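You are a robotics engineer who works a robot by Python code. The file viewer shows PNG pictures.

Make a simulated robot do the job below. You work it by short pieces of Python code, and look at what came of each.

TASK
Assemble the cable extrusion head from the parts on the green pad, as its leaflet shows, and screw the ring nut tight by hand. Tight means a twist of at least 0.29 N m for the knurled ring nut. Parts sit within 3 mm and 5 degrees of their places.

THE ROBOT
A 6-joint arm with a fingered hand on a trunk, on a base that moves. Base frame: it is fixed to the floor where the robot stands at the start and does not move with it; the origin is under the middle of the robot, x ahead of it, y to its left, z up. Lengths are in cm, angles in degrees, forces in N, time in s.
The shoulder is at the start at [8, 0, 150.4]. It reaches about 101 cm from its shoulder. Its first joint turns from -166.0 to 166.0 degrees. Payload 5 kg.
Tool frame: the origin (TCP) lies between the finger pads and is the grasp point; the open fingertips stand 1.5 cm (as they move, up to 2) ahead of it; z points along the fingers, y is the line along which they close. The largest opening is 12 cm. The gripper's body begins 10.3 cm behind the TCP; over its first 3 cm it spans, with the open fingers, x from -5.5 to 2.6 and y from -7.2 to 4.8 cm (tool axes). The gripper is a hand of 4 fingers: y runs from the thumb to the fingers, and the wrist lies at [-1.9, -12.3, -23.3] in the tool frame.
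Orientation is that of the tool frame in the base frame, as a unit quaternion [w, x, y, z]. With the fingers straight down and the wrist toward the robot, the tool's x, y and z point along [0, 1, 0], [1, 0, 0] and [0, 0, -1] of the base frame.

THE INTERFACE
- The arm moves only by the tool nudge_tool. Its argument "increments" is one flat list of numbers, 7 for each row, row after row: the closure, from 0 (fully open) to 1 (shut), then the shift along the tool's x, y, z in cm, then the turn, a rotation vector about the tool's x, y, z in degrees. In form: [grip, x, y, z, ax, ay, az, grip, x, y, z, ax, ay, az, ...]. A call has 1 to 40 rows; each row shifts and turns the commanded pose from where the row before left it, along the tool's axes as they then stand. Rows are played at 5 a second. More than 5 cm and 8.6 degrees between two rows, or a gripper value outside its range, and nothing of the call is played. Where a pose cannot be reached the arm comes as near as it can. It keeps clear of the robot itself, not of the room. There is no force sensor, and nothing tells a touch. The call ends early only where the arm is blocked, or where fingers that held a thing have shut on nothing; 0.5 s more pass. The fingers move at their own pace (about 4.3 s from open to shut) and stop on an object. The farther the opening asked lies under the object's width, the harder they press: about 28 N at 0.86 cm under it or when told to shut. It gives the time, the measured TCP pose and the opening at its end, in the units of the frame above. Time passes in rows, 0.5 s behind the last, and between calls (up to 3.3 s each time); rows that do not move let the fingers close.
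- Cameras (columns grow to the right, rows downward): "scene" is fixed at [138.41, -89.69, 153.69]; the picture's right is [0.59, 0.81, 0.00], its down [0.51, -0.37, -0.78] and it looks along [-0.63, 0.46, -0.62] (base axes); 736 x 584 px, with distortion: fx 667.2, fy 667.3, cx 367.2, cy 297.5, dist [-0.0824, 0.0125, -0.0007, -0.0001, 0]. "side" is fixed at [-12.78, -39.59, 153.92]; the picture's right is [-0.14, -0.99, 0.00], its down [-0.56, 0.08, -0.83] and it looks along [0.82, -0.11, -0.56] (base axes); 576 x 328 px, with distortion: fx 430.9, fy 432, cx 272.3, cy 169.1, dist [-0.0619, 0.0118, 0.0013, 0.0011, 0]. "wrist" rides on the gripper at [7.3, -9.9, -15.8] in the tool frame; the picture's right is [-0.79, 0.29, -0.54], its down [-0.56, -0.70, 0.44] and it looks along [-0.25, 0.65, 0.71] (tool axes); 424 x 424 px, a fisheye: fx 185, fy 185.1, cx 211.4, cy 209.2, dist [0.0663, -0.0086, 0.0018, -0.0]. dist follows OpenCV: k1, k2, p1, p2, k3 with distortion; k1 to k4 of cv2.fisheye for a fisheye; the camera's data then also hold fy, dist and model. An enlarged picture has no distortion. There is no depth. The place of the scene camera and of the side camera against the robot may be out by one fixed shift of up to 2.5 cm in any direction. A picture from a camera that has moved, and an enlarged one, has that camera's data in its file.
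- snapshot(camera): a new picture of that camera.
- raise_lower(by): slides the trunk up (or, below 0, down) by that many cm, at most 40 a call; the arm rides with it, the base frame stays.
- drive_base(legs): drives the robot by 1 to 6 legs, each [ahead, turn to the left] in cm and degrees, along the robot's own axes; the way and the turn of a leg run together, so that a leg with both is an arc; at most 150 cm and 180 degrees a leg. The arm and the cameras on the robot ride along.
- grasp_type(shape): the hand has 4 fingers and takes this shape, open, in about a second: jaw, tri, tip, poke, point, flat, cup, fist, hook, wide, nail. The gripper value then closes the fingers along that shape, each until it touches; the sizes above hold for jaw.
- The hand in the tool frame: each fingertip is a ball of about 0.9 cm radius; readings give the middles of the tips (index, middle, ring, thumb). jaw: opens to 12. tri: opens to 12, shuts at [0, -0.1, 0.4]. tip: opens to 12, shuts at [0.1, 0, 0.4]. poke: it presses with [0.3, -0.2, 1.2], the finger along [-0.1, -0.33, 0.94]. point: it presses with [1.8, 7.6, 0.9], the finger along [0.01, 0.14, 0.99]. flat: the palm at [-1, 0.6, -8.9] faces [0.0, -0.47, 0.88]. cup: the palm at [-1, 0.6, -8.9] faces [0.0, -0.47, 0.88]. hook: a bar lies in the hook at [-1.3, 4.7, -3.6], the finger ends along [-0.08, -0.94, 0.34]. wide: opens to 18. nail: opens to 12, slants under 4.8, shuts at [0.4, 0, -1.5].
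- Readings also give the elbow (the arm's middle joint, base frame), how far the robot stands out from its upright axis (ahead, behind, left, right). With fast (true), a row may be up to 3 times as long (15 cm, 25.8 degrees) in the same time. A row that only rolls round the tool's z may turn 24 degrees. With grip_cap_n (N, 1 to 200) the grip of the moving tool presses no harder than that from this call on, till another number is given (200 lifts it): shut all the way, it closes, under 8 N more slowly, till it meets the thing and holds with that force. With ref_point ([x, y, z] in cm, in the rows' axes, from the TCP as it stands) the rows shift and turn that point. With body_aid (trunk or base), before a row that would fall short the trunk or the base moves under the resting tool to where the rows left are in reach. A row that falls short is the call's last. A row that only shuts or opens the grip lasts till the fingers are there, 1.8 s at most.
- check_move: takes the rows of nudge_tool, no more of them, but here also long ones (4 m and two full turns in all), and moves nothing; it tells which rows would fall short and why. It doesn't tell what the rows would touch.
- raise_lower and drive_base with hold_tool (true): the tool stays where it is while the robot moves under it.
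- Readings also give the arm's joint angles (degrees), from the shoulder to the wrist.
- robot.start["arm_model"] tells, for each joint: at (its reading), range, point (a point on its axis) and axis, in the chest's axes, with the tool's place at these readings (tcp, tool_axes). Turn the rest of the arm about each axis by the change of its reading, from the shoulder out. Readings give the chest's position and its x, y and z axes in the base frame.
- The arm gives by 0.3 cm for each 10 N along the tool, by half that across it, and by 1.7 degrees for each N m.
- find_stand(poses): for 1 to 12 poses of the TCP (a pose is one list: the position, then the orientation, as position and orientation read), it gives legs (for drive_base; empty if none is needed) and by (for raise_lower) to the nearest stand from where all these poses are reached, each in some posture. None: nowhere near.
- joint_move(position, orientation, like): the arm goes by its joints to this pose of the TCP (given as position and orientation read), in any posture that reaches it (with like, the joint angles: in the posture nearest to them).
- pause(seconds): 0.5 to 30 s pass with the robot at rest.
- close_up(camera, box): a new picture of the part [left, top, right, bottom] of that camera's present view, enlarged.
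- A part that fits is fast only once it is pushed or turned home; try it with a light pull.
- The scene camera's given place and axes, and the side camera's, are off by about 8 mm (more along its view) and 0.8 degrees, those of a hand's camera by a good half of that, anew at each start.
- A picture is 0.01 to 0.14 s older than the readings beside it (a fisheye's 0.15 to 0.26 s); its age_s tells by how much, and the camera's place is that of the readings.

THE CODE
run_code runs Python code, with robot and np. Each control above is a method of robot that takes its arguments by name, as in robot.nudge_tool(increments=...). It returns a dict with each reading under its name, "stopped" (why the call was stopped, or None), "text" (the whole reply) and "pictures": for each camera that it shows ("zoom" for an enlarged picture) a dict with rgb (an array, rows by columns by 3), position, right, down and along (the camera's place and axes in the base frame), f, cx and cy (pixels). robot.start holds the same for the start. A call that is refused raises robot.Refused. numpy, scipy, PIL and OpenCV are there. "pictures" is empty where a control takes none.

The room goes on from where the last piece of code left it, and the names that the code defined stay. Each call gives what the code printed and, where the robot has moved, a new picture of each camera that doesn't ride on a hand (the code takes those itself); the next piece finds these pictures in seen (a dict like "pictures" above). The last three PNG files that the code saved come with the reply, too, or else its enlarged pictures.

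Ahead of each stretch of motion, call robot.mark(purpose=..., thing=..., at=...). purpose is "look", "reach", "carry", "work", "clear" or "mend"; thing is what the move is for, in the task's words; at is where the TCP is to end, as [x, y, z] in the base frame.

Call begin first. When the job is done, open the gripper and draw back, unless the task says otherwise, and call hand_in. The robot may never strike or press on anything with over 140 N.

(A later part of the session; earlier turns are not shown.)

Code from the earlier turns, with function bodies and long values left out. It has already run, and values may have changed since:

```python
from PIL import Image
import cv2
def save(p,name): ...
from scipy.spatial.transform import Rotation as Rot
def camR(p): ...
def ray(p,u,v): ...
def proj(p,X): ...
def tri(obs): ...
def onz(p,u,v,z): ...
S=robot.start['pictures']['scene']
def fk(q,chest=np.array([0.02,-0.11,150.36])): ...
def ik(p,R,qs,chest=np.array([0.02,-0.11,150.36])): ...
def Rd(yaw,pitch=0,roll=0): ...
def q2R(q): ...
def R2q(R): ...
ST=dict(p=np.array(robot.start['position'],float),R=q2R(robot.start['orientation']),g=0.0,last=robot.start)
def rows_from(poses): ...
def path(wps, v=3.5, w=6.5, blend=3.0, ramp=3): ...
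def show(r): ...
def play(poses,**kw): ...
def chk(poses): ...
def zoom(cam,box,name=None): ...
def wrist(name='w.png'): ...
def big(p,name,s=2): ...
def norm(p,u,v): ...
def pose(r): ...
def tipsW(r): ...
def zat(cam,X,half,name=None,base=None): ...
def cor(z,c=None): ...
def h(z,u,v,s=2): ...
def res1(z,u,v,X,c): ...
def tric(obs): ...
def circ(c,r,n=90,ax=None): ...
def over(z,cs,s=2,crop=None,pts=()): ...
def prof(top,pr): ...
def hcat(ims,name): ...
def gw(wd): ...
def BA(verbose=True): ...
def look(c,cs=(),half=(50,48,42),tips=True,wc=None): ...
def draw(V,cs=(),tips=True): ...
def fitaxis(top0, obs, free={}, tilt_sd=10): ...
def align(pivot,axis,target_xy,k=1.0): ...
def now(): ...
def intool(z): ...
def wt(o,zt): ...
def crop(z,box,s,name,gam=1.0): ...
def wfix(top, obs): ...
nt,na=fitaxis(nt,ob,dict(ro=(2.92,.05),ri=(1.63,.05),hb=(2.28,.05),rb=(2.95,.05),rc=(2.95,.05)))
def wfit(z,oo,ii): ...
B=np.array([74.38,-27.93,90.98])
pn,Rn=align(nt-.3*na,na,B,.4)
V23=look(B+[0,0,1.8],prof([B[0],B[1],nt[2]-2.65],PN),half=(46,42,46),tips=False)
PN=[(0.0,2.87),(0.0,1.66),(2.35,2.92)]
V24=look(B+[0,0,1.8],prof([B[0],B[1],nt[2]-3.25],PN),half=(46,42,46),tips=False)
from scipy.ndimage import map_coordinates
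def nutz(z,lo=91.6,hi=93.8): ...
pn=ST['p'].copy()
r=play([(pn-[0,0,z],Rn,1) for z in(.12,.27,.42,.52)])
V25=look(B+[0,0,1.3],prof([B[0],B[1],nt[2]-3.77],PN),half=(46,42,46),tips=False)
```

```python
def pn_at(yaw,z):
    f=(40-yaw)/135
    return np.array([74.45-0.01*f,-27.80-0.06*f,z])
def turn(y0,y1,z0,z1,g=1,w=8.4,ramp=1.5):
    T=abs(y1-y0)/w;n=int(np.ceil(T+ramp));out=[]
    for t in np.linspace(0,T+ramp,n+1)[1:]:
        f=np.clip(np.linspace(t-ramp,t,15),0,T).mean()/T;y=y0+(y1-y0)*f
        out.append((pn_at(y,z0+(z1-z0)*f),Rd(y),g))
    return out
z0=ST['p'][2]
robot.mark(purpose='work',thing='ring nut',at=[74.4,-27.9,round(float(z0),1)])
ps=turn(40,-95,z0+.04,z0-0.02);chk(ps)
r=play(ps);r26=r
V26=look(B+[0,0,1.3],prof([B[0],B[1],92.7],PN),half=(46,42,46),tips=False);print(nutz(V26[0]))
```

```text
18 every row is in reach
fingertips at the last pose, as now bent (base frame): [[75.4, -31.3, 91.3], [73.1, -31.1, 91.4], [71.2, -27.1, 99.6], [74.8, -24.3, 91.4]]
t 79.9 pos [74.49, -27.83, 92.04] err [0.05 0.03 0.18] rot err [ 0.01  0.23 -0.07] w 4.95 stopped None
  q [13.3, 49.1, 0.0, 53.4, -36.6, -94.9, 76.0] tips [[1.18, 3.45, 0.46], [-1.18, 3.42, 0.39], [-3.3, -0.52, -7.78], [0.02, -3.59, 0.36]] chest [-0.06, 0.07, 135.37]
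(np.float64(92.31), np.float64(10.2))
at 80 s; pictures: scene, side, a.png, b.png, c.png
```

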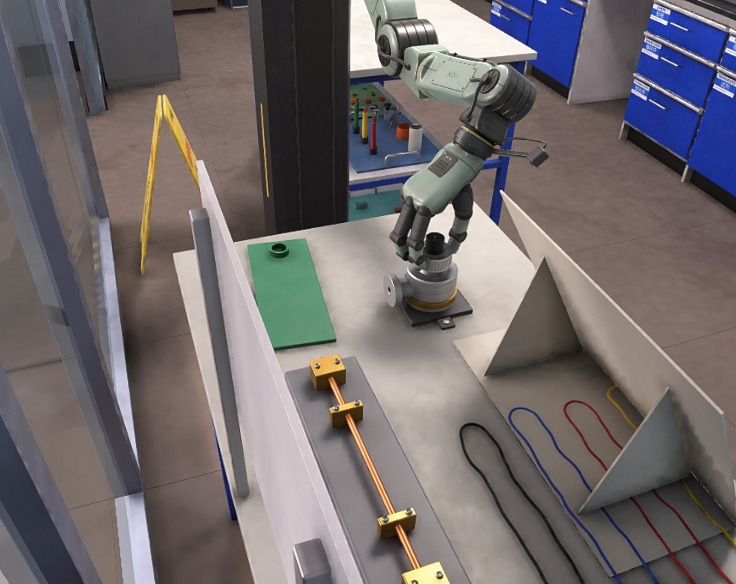

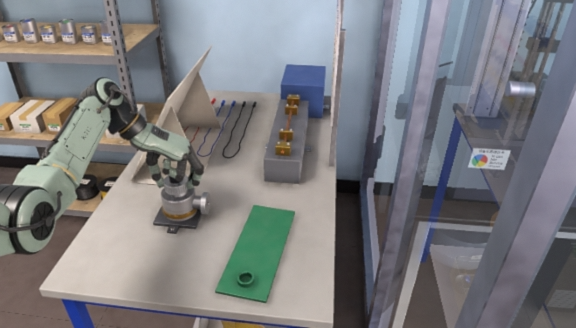

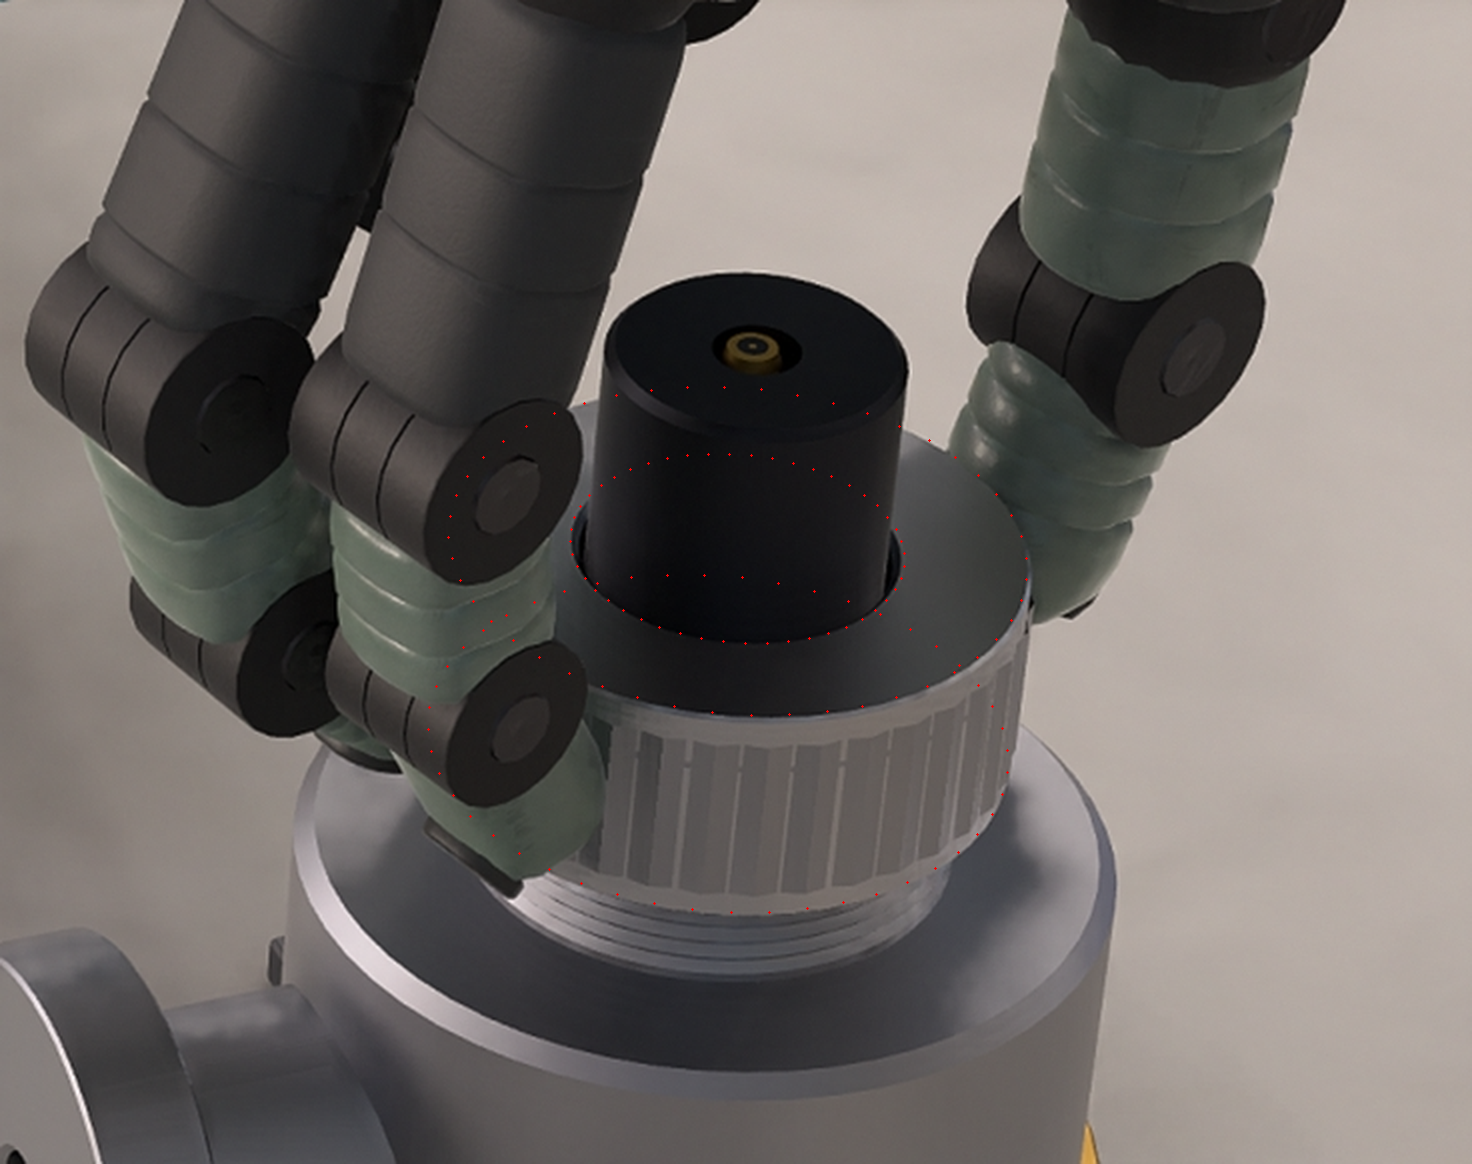

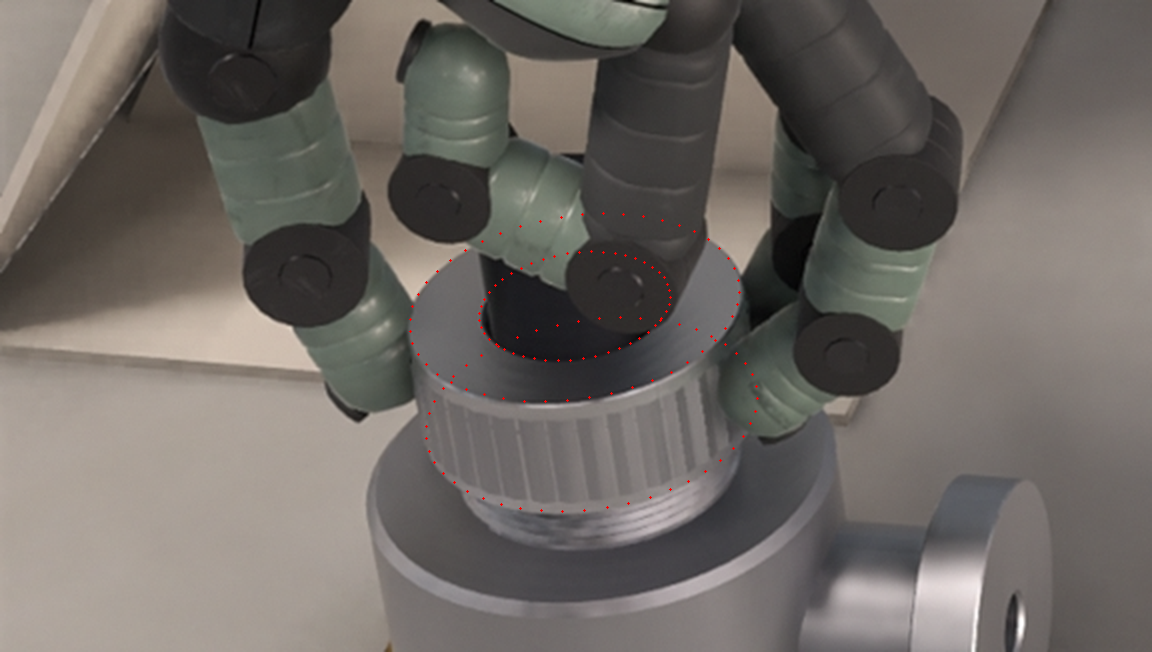

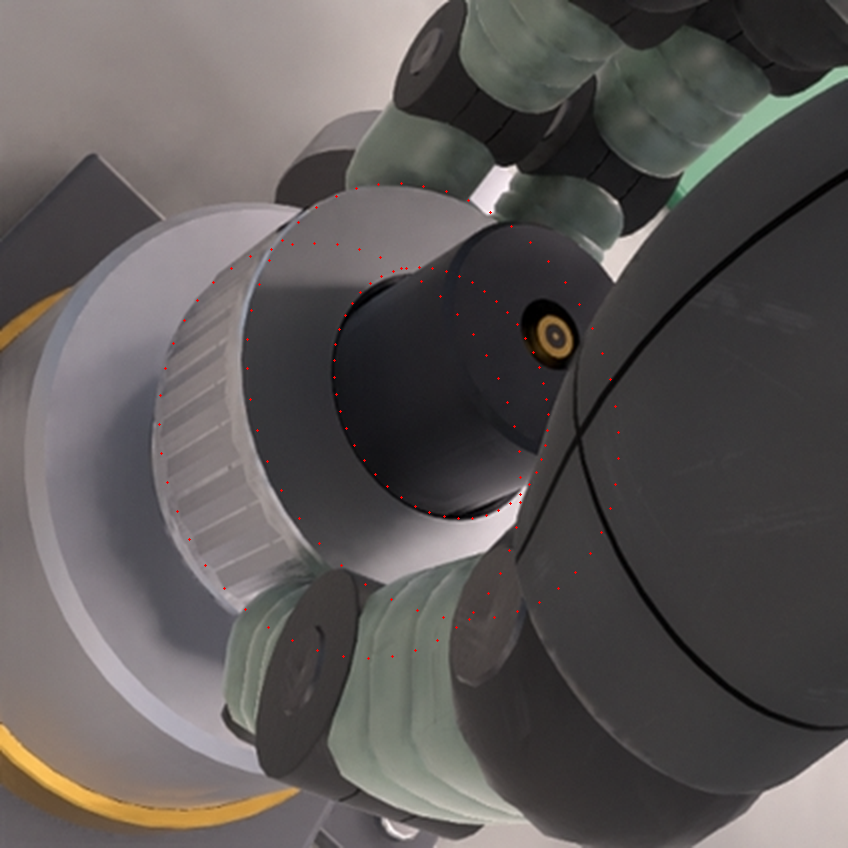

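```python
def nutz(z,lo=91.9,hi=93.0):
    g=z['rgb'].astype(float).mean(2);zs=np.arange(lo,hi,.005);zc=cor(z);t=np.radians(np.arange(-60,-15,1.))
    pr=np.array([map_coordinates(g,proj(zc,np.c_[B[0]+2.87*np.cos(t),B[1]+2.87*np.sin(t),0*t+zz])[:,::-1].T,order=1).mean() for zz in zs])
    dv=np.abs(np.convolve(np.gradient(pr),np.ones(7)/7,'same'));return round(float(zs[np.argmax(dv)]),3)
def unwrap(z,zt):
    zc=cor(z);t=np.radians(np.arange(-100,30,.125));hs=np.arange(-.3,2.9,.02)
    X=np.array([[B[0]+3*np.cos(a),B[1]+3*np.sin(a),zt-h_] for h_ in hs for a in t]);uv=proj(zc,X).reshape(len(hs),len(t),2).astype(np.float32)
    return cv2.remap(z['rgb'],uv[...,0],uv[...,1],cv2.INTER_CUBIC)
print(nutz(V25[0]),nutz(V26[0]))
def roll(y0,y1,p,g,w,ramp=2):
    T=abs(y1-y0)/w;n=int(np.ceil(T+ramp))
    return [(np.array(p,float),Rd(y0+(y1-y0)*np.clip(np.linspace(t-ramp,t,15),0,T).mean()/T),g) for t in np.linspace(0,T+ramp,n+1)[1:]]
LOG=[(V26[0],nutz(V26[0]))]
def stroke(zt,y_from=-95,y_end=-95,press=.15,cap=14,w=11):
    zg=zt-0.62;pa=np.array([74.445,-27.83,zg]);pb=pa-[0,0,press];go=gw(7.3)
    ps=[(ST['p'].copy(),ST['R'],go)]+roll(y_from,40,pa,go,17)
    ps+=[(pa,Rd(40),1)]+roll(40,y_end,pb,1,w)
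    r=play(ps,grip_cap_n=cap)
    z=zat('scene',B+[0,0,1.3],46,base=cor(S));LOG.append((z,nutz(z)));print('nut top',[l[1] for l in LOG])
    return r
r=stroke(92.68)
big(LOG[-1][0],'a.png',1.5);Image.fromarray(np.vstack([unwrap(z,92.7) for z,_ in LOG[-4:]])).save('b.png')
```

```text
92.74 92.67
t 88.2 pos [74.32, -27.87, 91.95] err [-0.12 -0.04  0.04] rot err [ 0.23  0.1  -0.07] w 4.94 stopped None
  q [13.3, 49.1, 0.0, 53.5, -36.5, -95.1, 75.9] tips [[1.21, 3.3, 0.57], [-1.09, 3.23, 0.44], [-3.3, -0.52, -7.78], [0.15, -3.73, 0.39]] chest [-0.04, 0.0, 135.37]
nut top [92.67, 92.6]
at 88 s; pictures: scene, side, a.png, b.png
```

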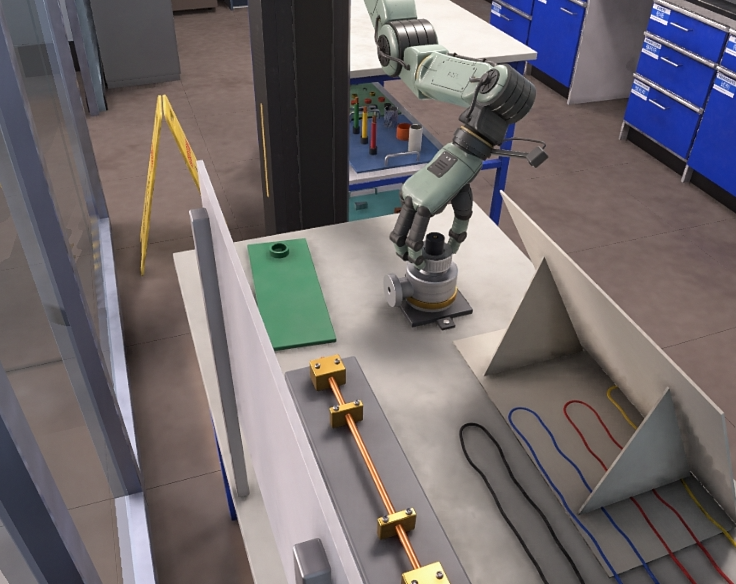

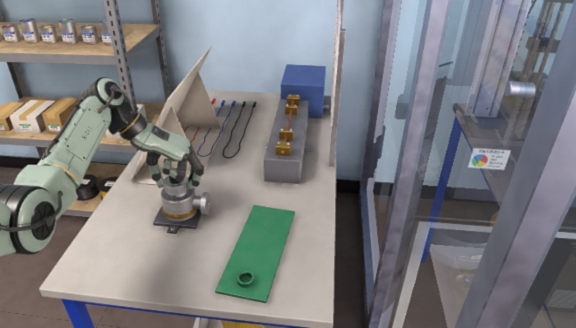

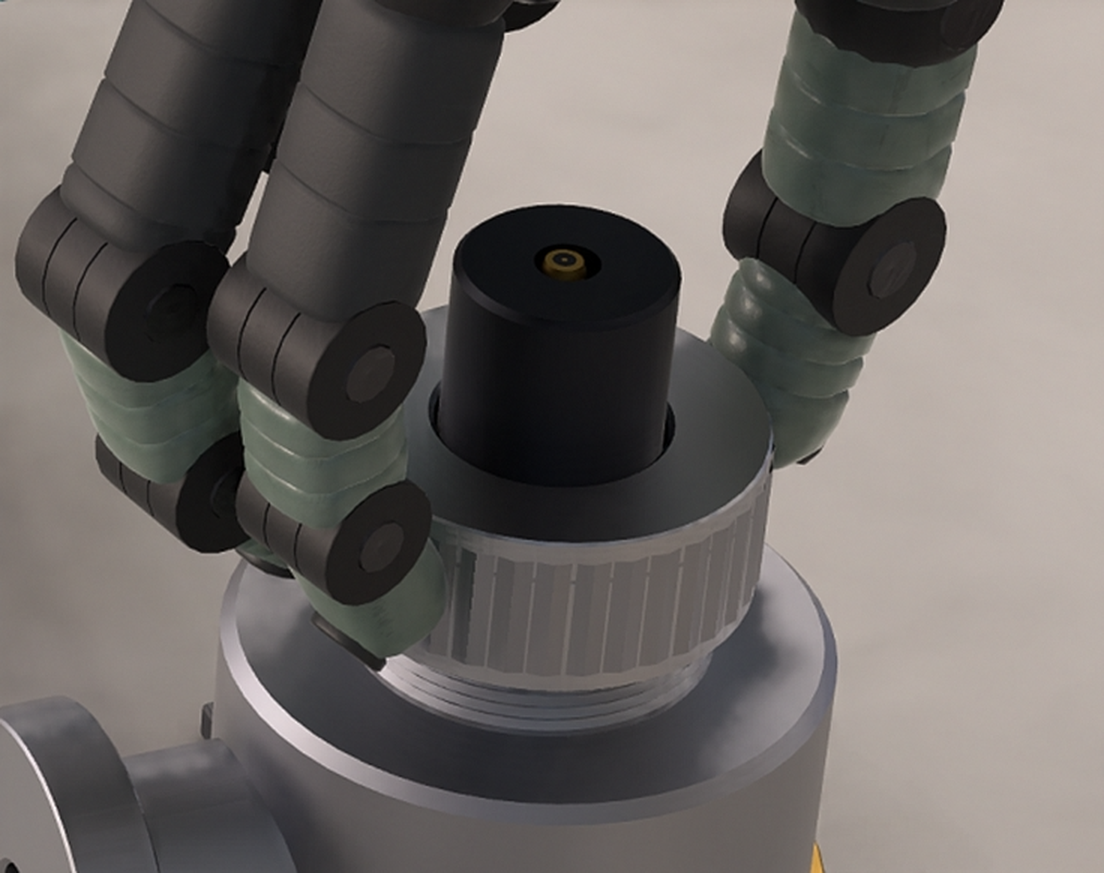

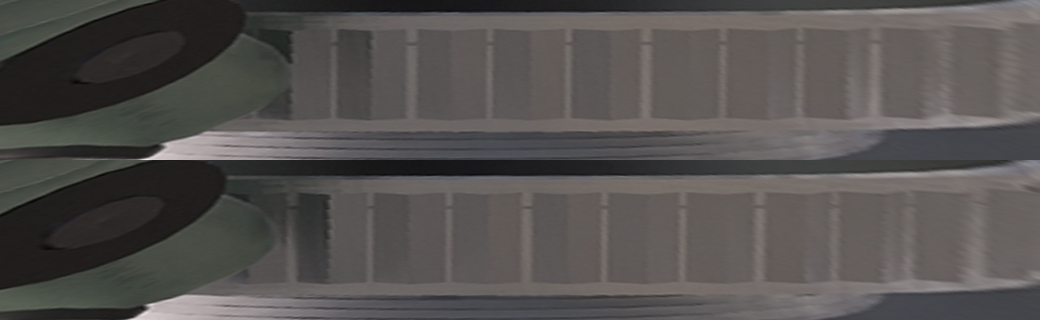

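```python
def phase(z,zt):
    u=unwrap(z,zt).astype(float).mean(2)[55:105].mean(0);a=np.arange(-100,30,.125)
    from scipy.ndimage import median_filter
    s=np.clip(u-median_filter(u,31),0,None);m=(a>-56)&(a<-16)
    return round(float(np.degrees(np.angle((s[m]*np.exp(1j*np.radians((a[m]+44)*36.8))).sum()))/36%10),1)
PH=[phase(*l) for l in LOG];print(PH)
def stroke(zt,y_from=-95,y_end=-95,press=.12,cap=14,w=11):
    zg=zt-0.60;pa=np.array([74.41,-27.87,zg]);pb=pa-[0,0,press];go=gw(7.3)
    ps=[(ST['p'].copy(),ST['R'],go)]+roll(y_from,40,pa,go,17)
    ps+=[(pa,Rd(40),1)]+roll(40,y_end,pb,1,w)
    r=play(ps,grip_cap_n=cap)
    z=zat('scene',B+[0,0,1.3],46,base=cor(S));LOG.append((z,nutz(z)));PH.append(phase(*LOG[-1]));print('nut top',[l[1] for l in LOG],PH)
    return r
for i in range(3):
    r=stroke(LOG[-1][1])
    dph=(PH[-2]-PH[-1])%10
    if r['stopped'] or LOG[-2][1]-LOG[-1][1]<0.05 or abs(dph-5)>1.6: break
big(LOG[-1][0],'a.png',1.5);Image.fromarray(np.vstack([unwrap(z,92.6) for z,_ in LOG[-5:]])).save('b.png')
```

```text
[5.3, 10.0]
t 96.6 pos [74.47, -27.85, 91.94] err [0.06 0.02 0.06] rot err [ 0.23 -0.01 -0.07] w 4.96 stopped None
  q [13.3, 49.3, 0.0, 53.1, -36.5, -94.9, 76.0] tips [[1.07, 3.41, 0.53], [-1.14, 3.4, 0.47], [-3.3, -0.52, -7.78], [0.09, -3.62, 0.42]] chest [-0.05, 0.06, 135.38]
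nut top [92.67, 92.6, 92.525] [5.3, 10.0, 4.6]
t 105.0 pos [74.47, -27.89, 91.81] err [ 0.06 -0.02  0.  ] rot err [0.   0.   0.16] w 4.91 stopped None
  q [13.3, 49.3, 0.0, 52.8, -36.7, -94.8, 76.3] tips [[1.23, 3.21, 0.41], [-1.14, 3.28, 0.47], [-3.3, -0.52, -7.78], [-0.01, -3.76, 0.24]] chest [0.04, -0.04, 135.33]
nut top [92.67, 92.6, 92.525, 92.45] [5.3, 10.0, 4.6, 9.3]
t 113.3 pos [74.44, -27.86, 91.79] err [0.03 0.01 0.06] rot err [-0.11  0.    0.16] w 4.93 stopped None
  q [13.2, 49.3, 0.0, 52.9, -36.9, -94.9, 76.4] tips [[1.23, 3.21, 0.41], [-1.2, 3.29, 0.44], [-3.28, -0.47, -7.77], [0.08, -3.7, 0.29]] chest [0.05, -0.05, 135.33]
nut top [92.67, 92.6, 92.525, 92.45, 92.375] [5.3, 10.0, 4.6, 9.3, 3.7]
at 113 s; pictures: scene, side, a.png, b.png
```

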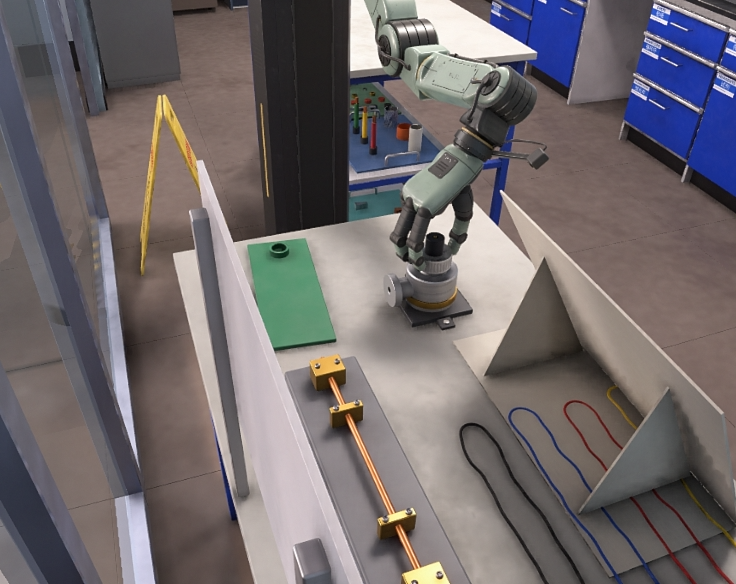

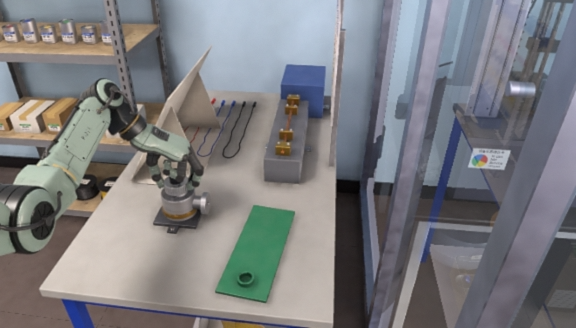

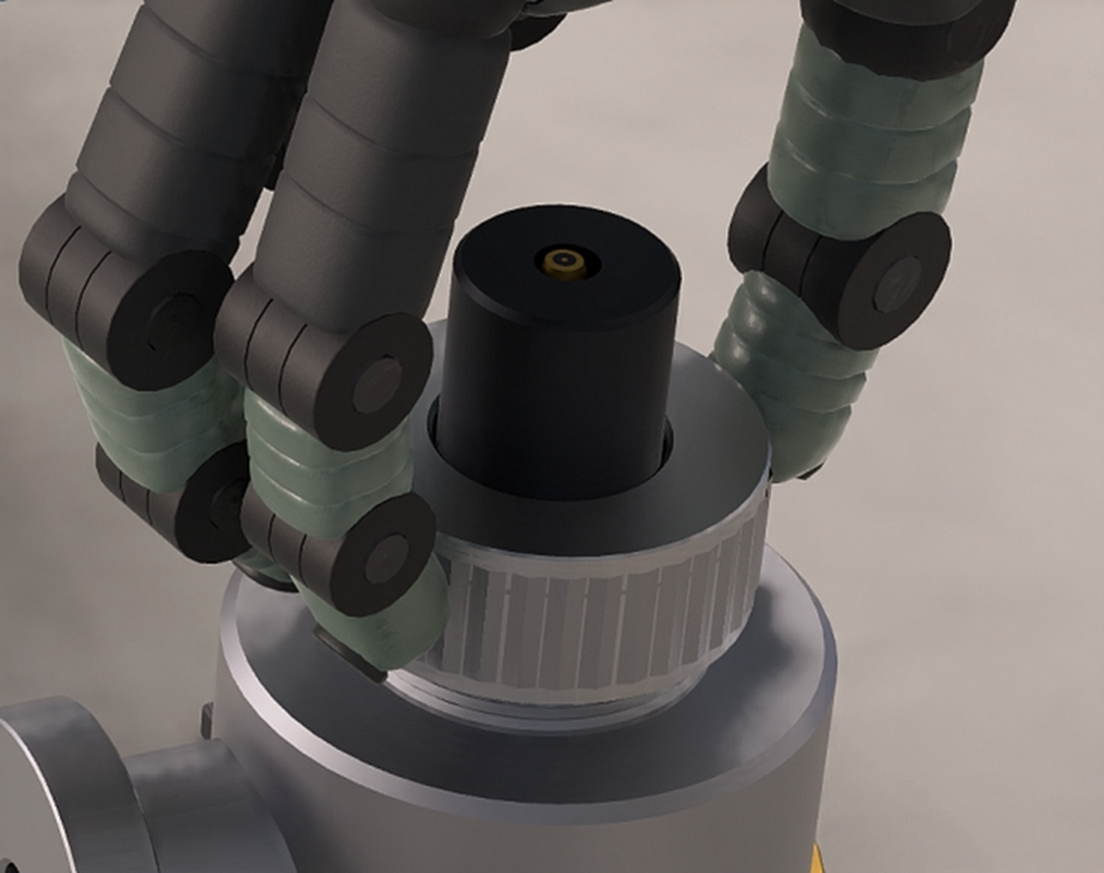

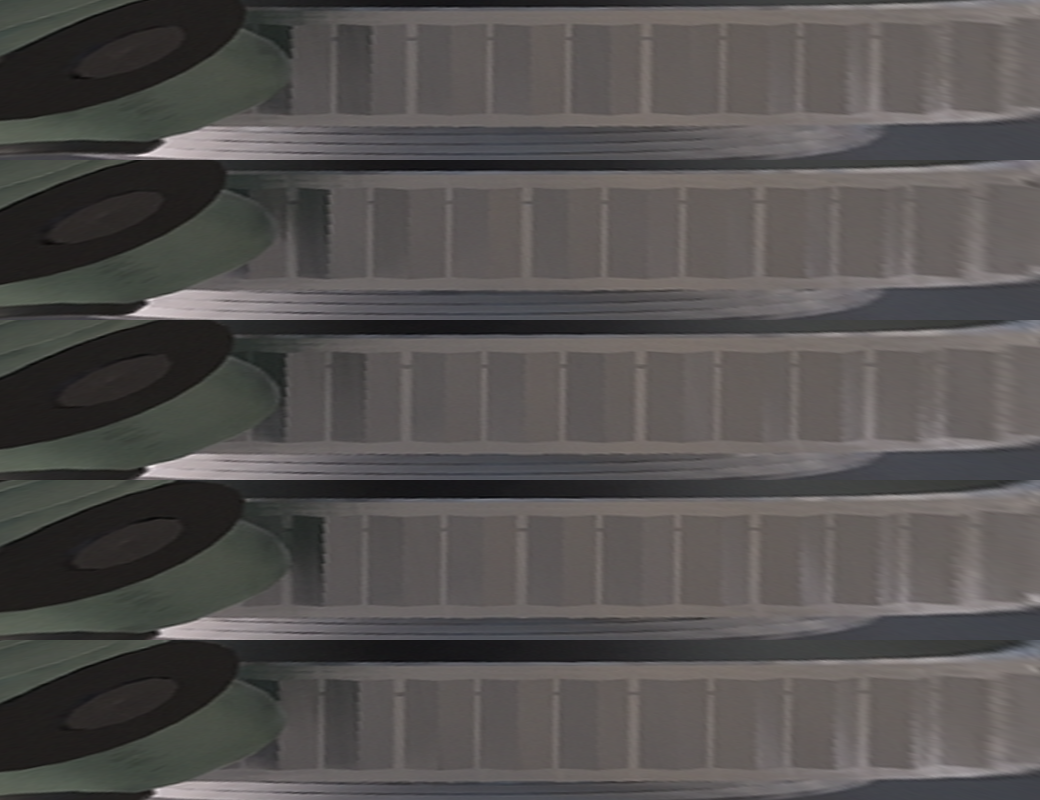

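```python
WB=[168,205,232,285]
def wphase():
    z=zoom('wrist',[150,205,230,285]);z['cam']='wrist';zc=cor(intool(z))
    t=np.arange(-75,30,.125);hs=np.arange(-.9,2.0,.02)
    X=np.array([[3*np.cos(a),3*np.sin(a),h_] for h_ in hs for a in np.radians(t)]);uv=proj(zc,X).reshape(len(hs),len(t),2).astype(np.float32)
    return cv2.remap(z['rgb'],uv[...,0],uv[...,1],cv2.INTER_CUBIC)
def twist(r):
    e=np.degrees(Rot.from_matrix(ST['R'].T@q2R(r['orientation'])).as_rotvec())[2];T=np.array(r['fingertips']);v=T[:2].mean(0)-T[3]
    return round(float(e),2),round(float(np.degrees(np.arctan2(v[0],v[1]))),2)
UW=[wphase()];YAW=-95
def stroke2(cap=14):
    global YAW
    zt=LOG[-1][1];pa=np.array([74.41,-27.87,zt-.6]);pb=pa-[0,0,.1];go=gw(7.3)
    ps=[(ST['p'].copy(),ST['R'],go)]+roll(YAW,40,pa,go,17)+[(pa,Rd(40),1)];YAW=40
    for y in(-5,-50,-95):
        r=play(ps+roll(YAW,y,pb,1,11,1),grip_cap_n=cap);ps=[];YAW=y
        tw=twist(r);UW.append(wphase());print('   yaw',y,'twist',tw)
        if r['stopped'] or abs(tw[0])>.5 or abs(tw[1])>2.6: return False
    z=zat('scene',B+[0,0,1.3],46,base=cor(S));LOG.append((z,nutz(z)));PH.append(phase(*LOG[-1]));print('nut top',[l[1] for l in LOG],PH)
    return LOG[-2][1]-LOG[-1][1]>0.055 and abs((PH[-2]-PH[-1])%10-5.3)<1.3
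ok=stroke2();print(ok)
zat('scene',B+[0,0,1.3],46,'a.png',base=cor(S));Image.fromarray(np.vstack(UW[-7:])).save('b.png')
```

```text
t 119.7 pos [74.52, -27.87, 91.56] err [ 0.11  0.   -0.12] rot err [-0.25 -0.07  0.27] w 4.85 stopped None
  q [28.0, 38.1, 0.0, 74.1, 13.9, -77.5, -21.6] tips [[1.23, 3.21, 0.41], [-1.12, 3.29, 0.54], [-3.39, -0.5, -7.77], [0.08, -3.54, 0.34]] chest [0.08, -0.04, 135.33]
   yaw -5 twist (0.27, -0.21)
t 121.4 pos [74.5, -27.92, 91.53] err [ 0.09 -0.05 -0.15] rot err [-0.32 -0.12  0.12] w 4.85 stopped None
  q [19.0, 37.0, 0.0, 76.1, -18.6, -80.6, 28.8] tips [[1.23, 3.21, 0.41], [-1.12, 3.29, 0.54], [-3.39, -0.5, -7.77], [0.11, -3.74, 0.36]] chest [0.04, -0.04, 135.34]
   yaw -50 twist (0.12, -0.45)
t 122.9 pos [74.42, -27.97, 91.55] err [ 0.01 -0.1  -0.13] rot err [-0.21  0.35  0.04] w 4.83 stopped None
  q [13.3, 48.8, 0.0, 53.5, -36.8, -94.6, 76.2] tips [[1.23, 3.21, 0.41], [-1.12, 3.29, 0.54], [-3.39, -0.5, -7.77], [0.11, -3.74, 0.36]] chest [0.06, -0.04, 135.33]
   yaw -95 twist (0.04, -0.45)
nut top [92.67, 92.6, 92.525, 92.45, 92.375, 92.3] [5.3, 10.0, 4.6, 9.3, 3.7, 8.6]
True
at 123 s; pictures: scene, side, a.png, b.png
```

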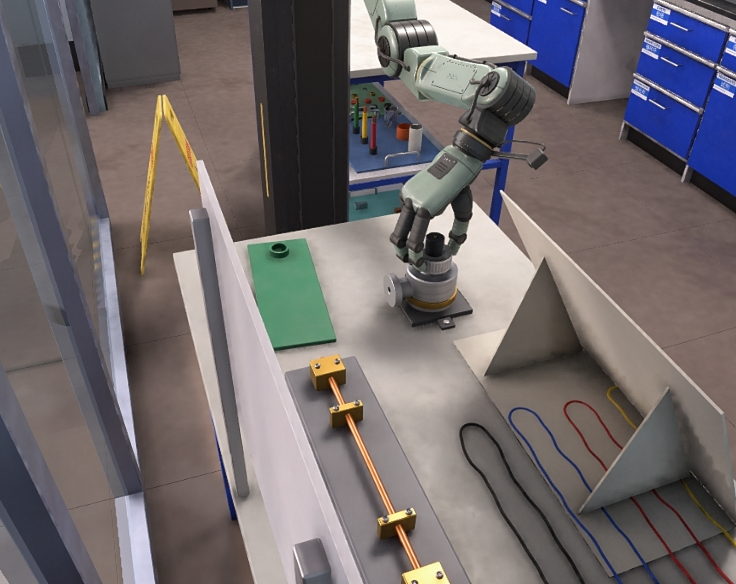

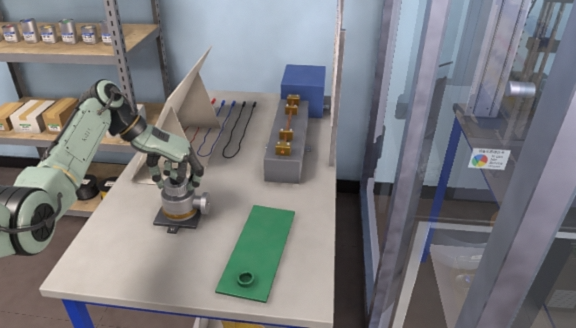

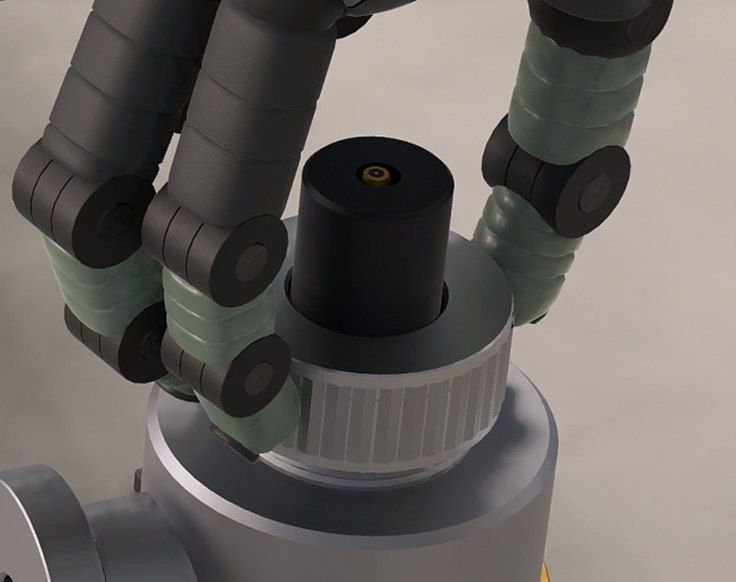

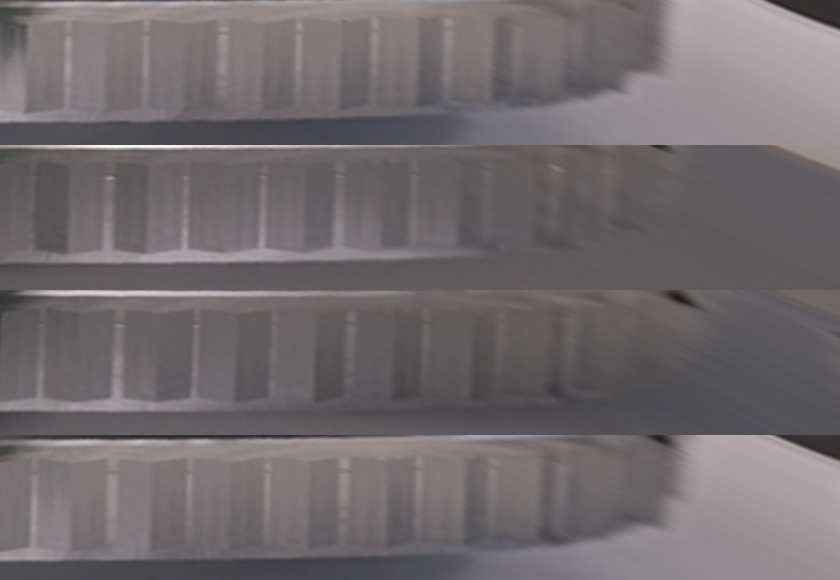

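```python
ok=stroke2();print(ok)
zat('scene',B+[0,0,1.3],46,'a.png',base=cor(S));Image.fromarray(np.vstack(UW[-6:])).save('b.png')
```

```text
t 129.4 pos [74.44, -27.92, 91.57] err [ 0.03 -0.05 -0.03] rot err [-0.16  0.01  0.27] w 5.0 stopped None
  q [28.0, 38.2, 0.0, 74.0, 13.8, -77.6, -21.6] tips [[1.2, 3.4, 0.47], [-1.11, 3.4, 0.4], [-3.39, -0.5, -7.77], [0.07, -3.63, 0.27]] chest [0.06, -0.05, 135.34]
   yaw -5 twist (0.27, -0.2)
t 130.9 pos [74.39, -27.94, 91.55] err [-0.02 -0.07 -0.05] rot err [-0.11 -0.04 -0.13] w 5.0 stopped None
  q [19.1, 36.9, 0.0, 76.3, -18.2, -80.6, 28.5] tips [[1.2, 3.4, 0.47], [-1.08, 3.34, 0.46], [-3.39, -0.5, -7.77], [0.09, -3.56, 0.27]] chest [0.03, -0.03, 135.33]
   yaw -50 twist (-0.13, -0.25)
t 132.6 pos [74.33, -27.96, 91.59] err [-0.08 -0.09 -0.01] rot err [-0.12 -0.11 -0.19] w 5.0 stopped None
  q [13.2, 49.0, 0.0, 53.1, -36.9, -94.6, 76.0] tips [[1.2, 3.4, 0.47], [-1.08, 3.34, 0.46], [-3.39, -0.5, -7.77], [0.09, -3.56, 0.27]] chest [0.03, -0.02, 135.33]
   yaw -95 twist (-0.19, -0.25)
nut top [92.67, 92.6, 92.525, 92.45, 92.375, 92.3, 92.225] [5.3, 10.0, 4.6, 9.3, 3.7, 8.6, 3.7]
True
at 133 s; pictures: scene, side, a.png, b.png
```

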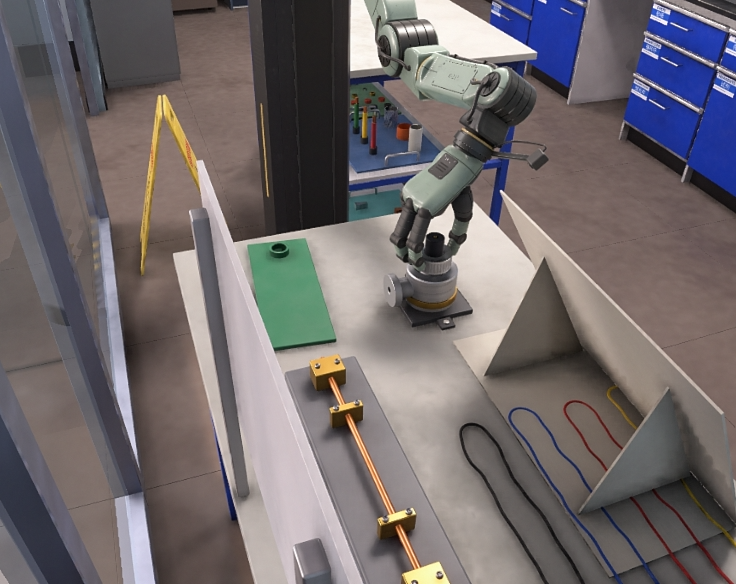

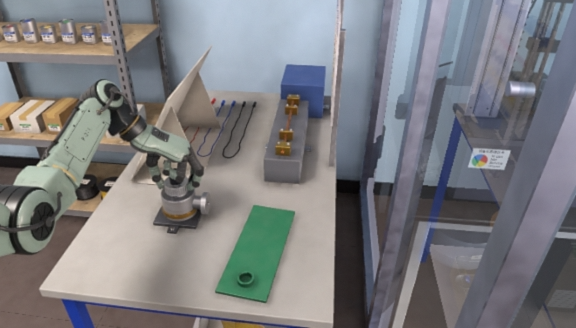

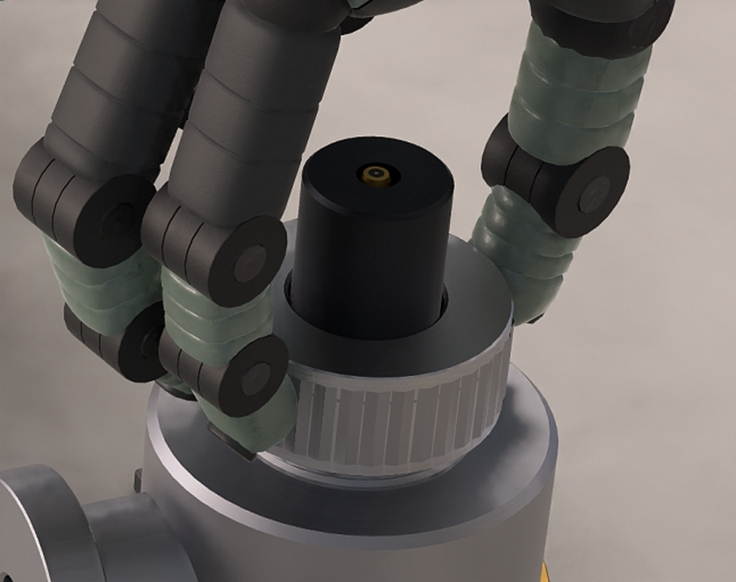

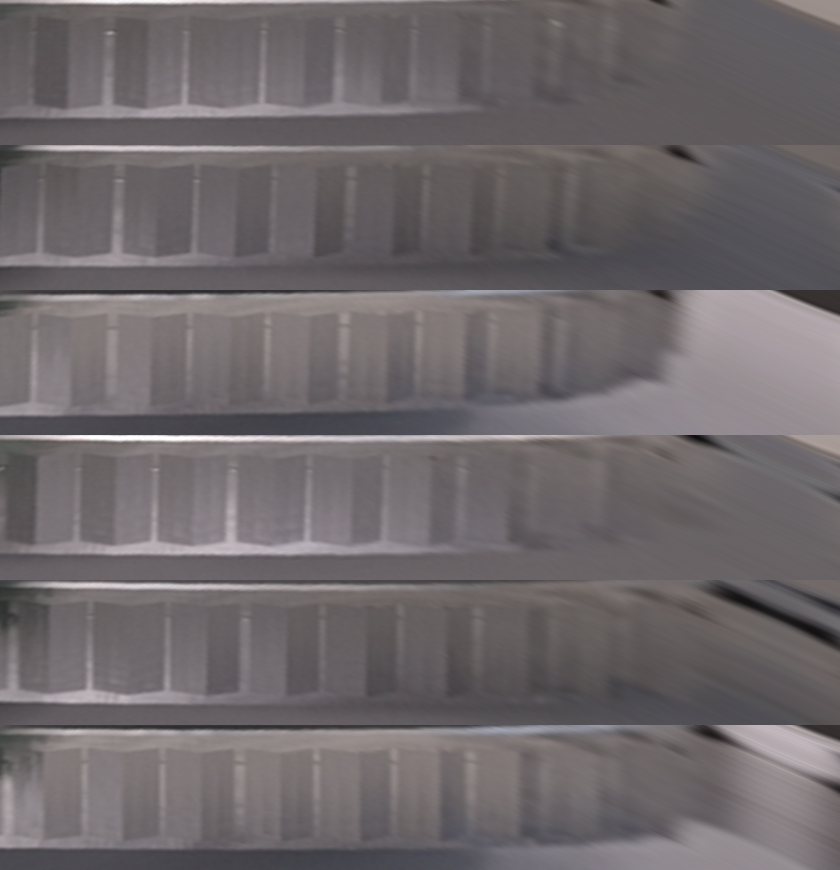

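```python
ok=stroke2();print(ok)
zat('scene',B+[0,0,1.3],46,'a.png',base=cor(S));Image.fromarray(np.vstack(UW[-6:])).save('b.png')
```

```text
t 139.2 pos [74.5, -27.79, 91.62] err [0.09 0.08 0.09] rot err [-0.08  0.08  0.27] w 5.0 stopped None
  q [28.0, 38.1, 0.0, 73.8, 14.0, -77.5, -21.6] tips [[1.2, 3.4, 0.47], [-1.18, 3.42, 0.53], [-3.25, -0.51, -7.63], [0.09, -3.56, 0.27]] chest [0.06, 0.0, 135.33]
   yaw -5 twist (0.27, -0.66)
t 140.9 pos [74.49, -27.82, 91.58] err [0.08 0.05 0.05] rot err [-0.08  0.22 -0.13] w 5.0 stopped None
  q [19.1, 36.7, 0.0, 76.3, -18.1, -80.3, 28.6] tips [[1.08, 3.27, 0.55], [-1.07, 3.34, 0.48], [-3.25, -0.51, -7.63], [0.09, -3.56, 0.27]] chest [0.06, -0.05, 135.33]
   yaw -50 twist (-0.13, -0.71)
t 142.5 pos [74.43, -27.91, 91.49] err [ 0.02 -0.04 -0.04] rot err [-0.1   0.35  0.04] w 5.04 stopped None
  q [13.2, 48.8, 0.0, 53.2, -36.8, -94.5, 76.5] tips [[1.08, 3.27, 0.55], [-1.07, 3.34, 0.48], [-3.25, -0.51, -7.63], [0.13, -3.65, 0.3]] chest [0.06, -0.08, 135.33]
   yaw -95 twist (0.04, -1.03)
nut top [92.67, 92.6, 92.525, 92.45, 92.375, 92.3, 92.225, 92.15] [5.3, 10.0, 4.6, 9.3, 3.7, 8.6, 3.7, 8.9]
True
at 142 s; pictures: scene, side, a.png, b.png
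```

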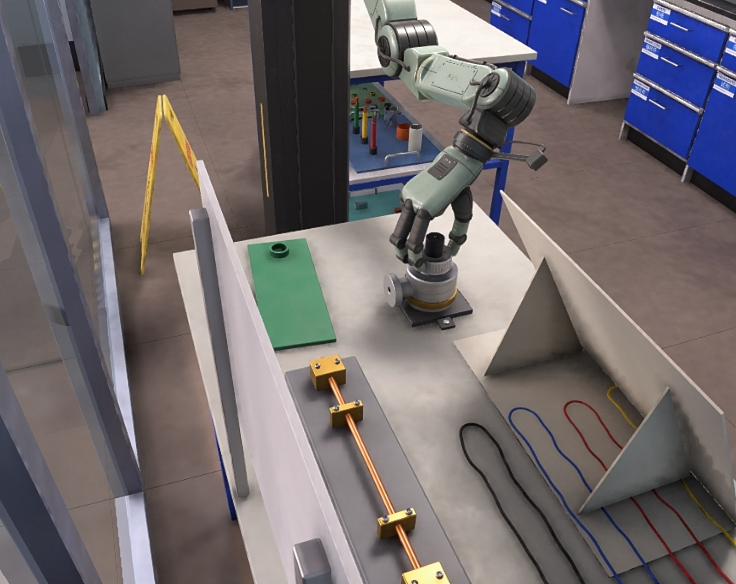

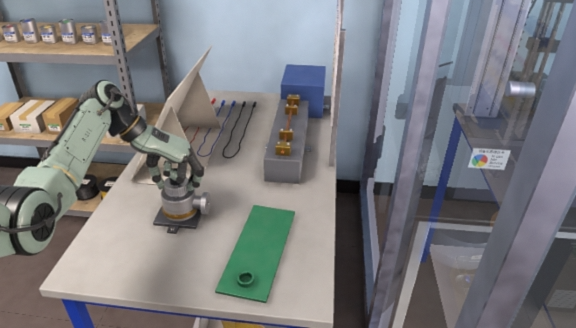

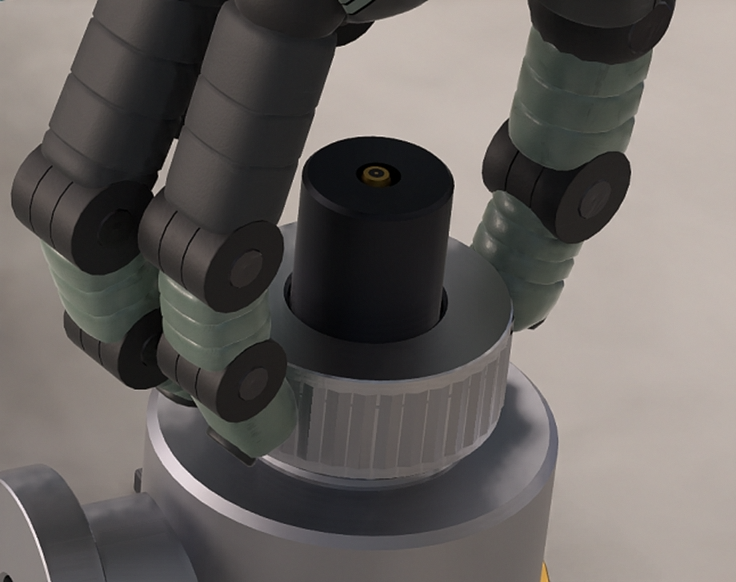

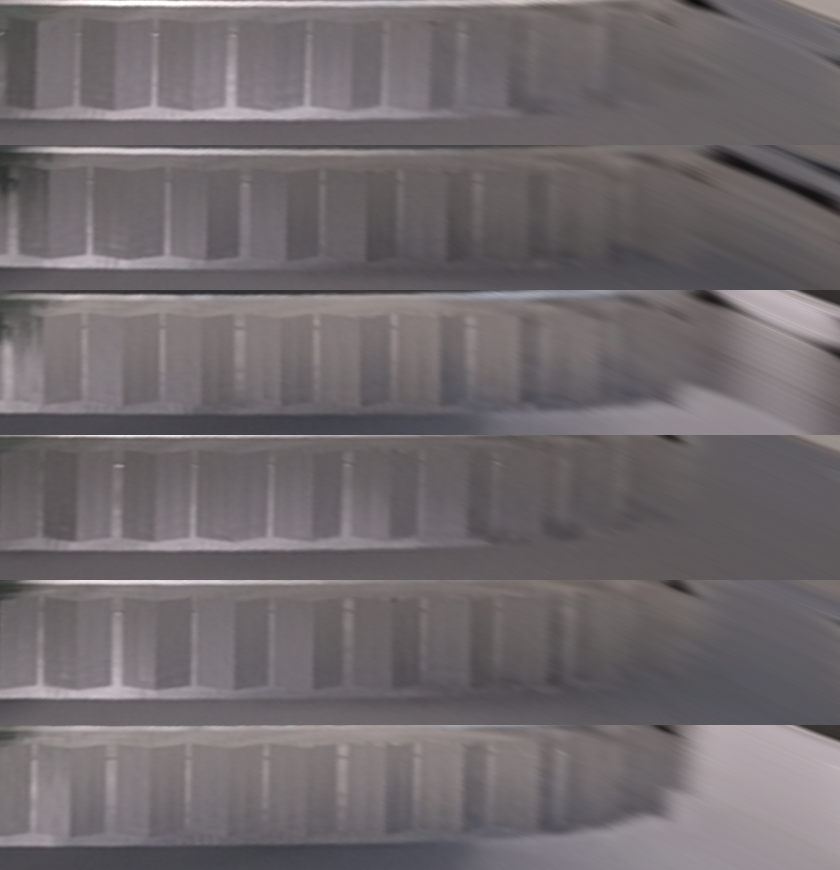

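```python
ok=stroke2();print(ok)
zat('scene',B+[0,0,1.3],46,'a.png',base=cor(S));Image.fromarray(np.vstack(UW[-6:])).save('b.png')
```

```text
t 148.9 pos [74.48, -27.66, 91.41] err [ 0.07  0.21 -0.04] rot err [-0.48  0.18 -0.54] w 4.89 stopped None
  q [28.2, 38.1, 0.0, 73.7, 14.8, -77.3, -22.4] tips [[1.32, 3.34, 0.53], [-1.16, 3.37, 0.54], [-3.3, -0.51, -7.87], [-0.25, -3.55, 0.3]] chest [0.06, 0.0, 135.33]
   yaw -5 twist (-0.54, 2.74)
False
at 149 s; pictures: scene, side, a.png, b.png
```

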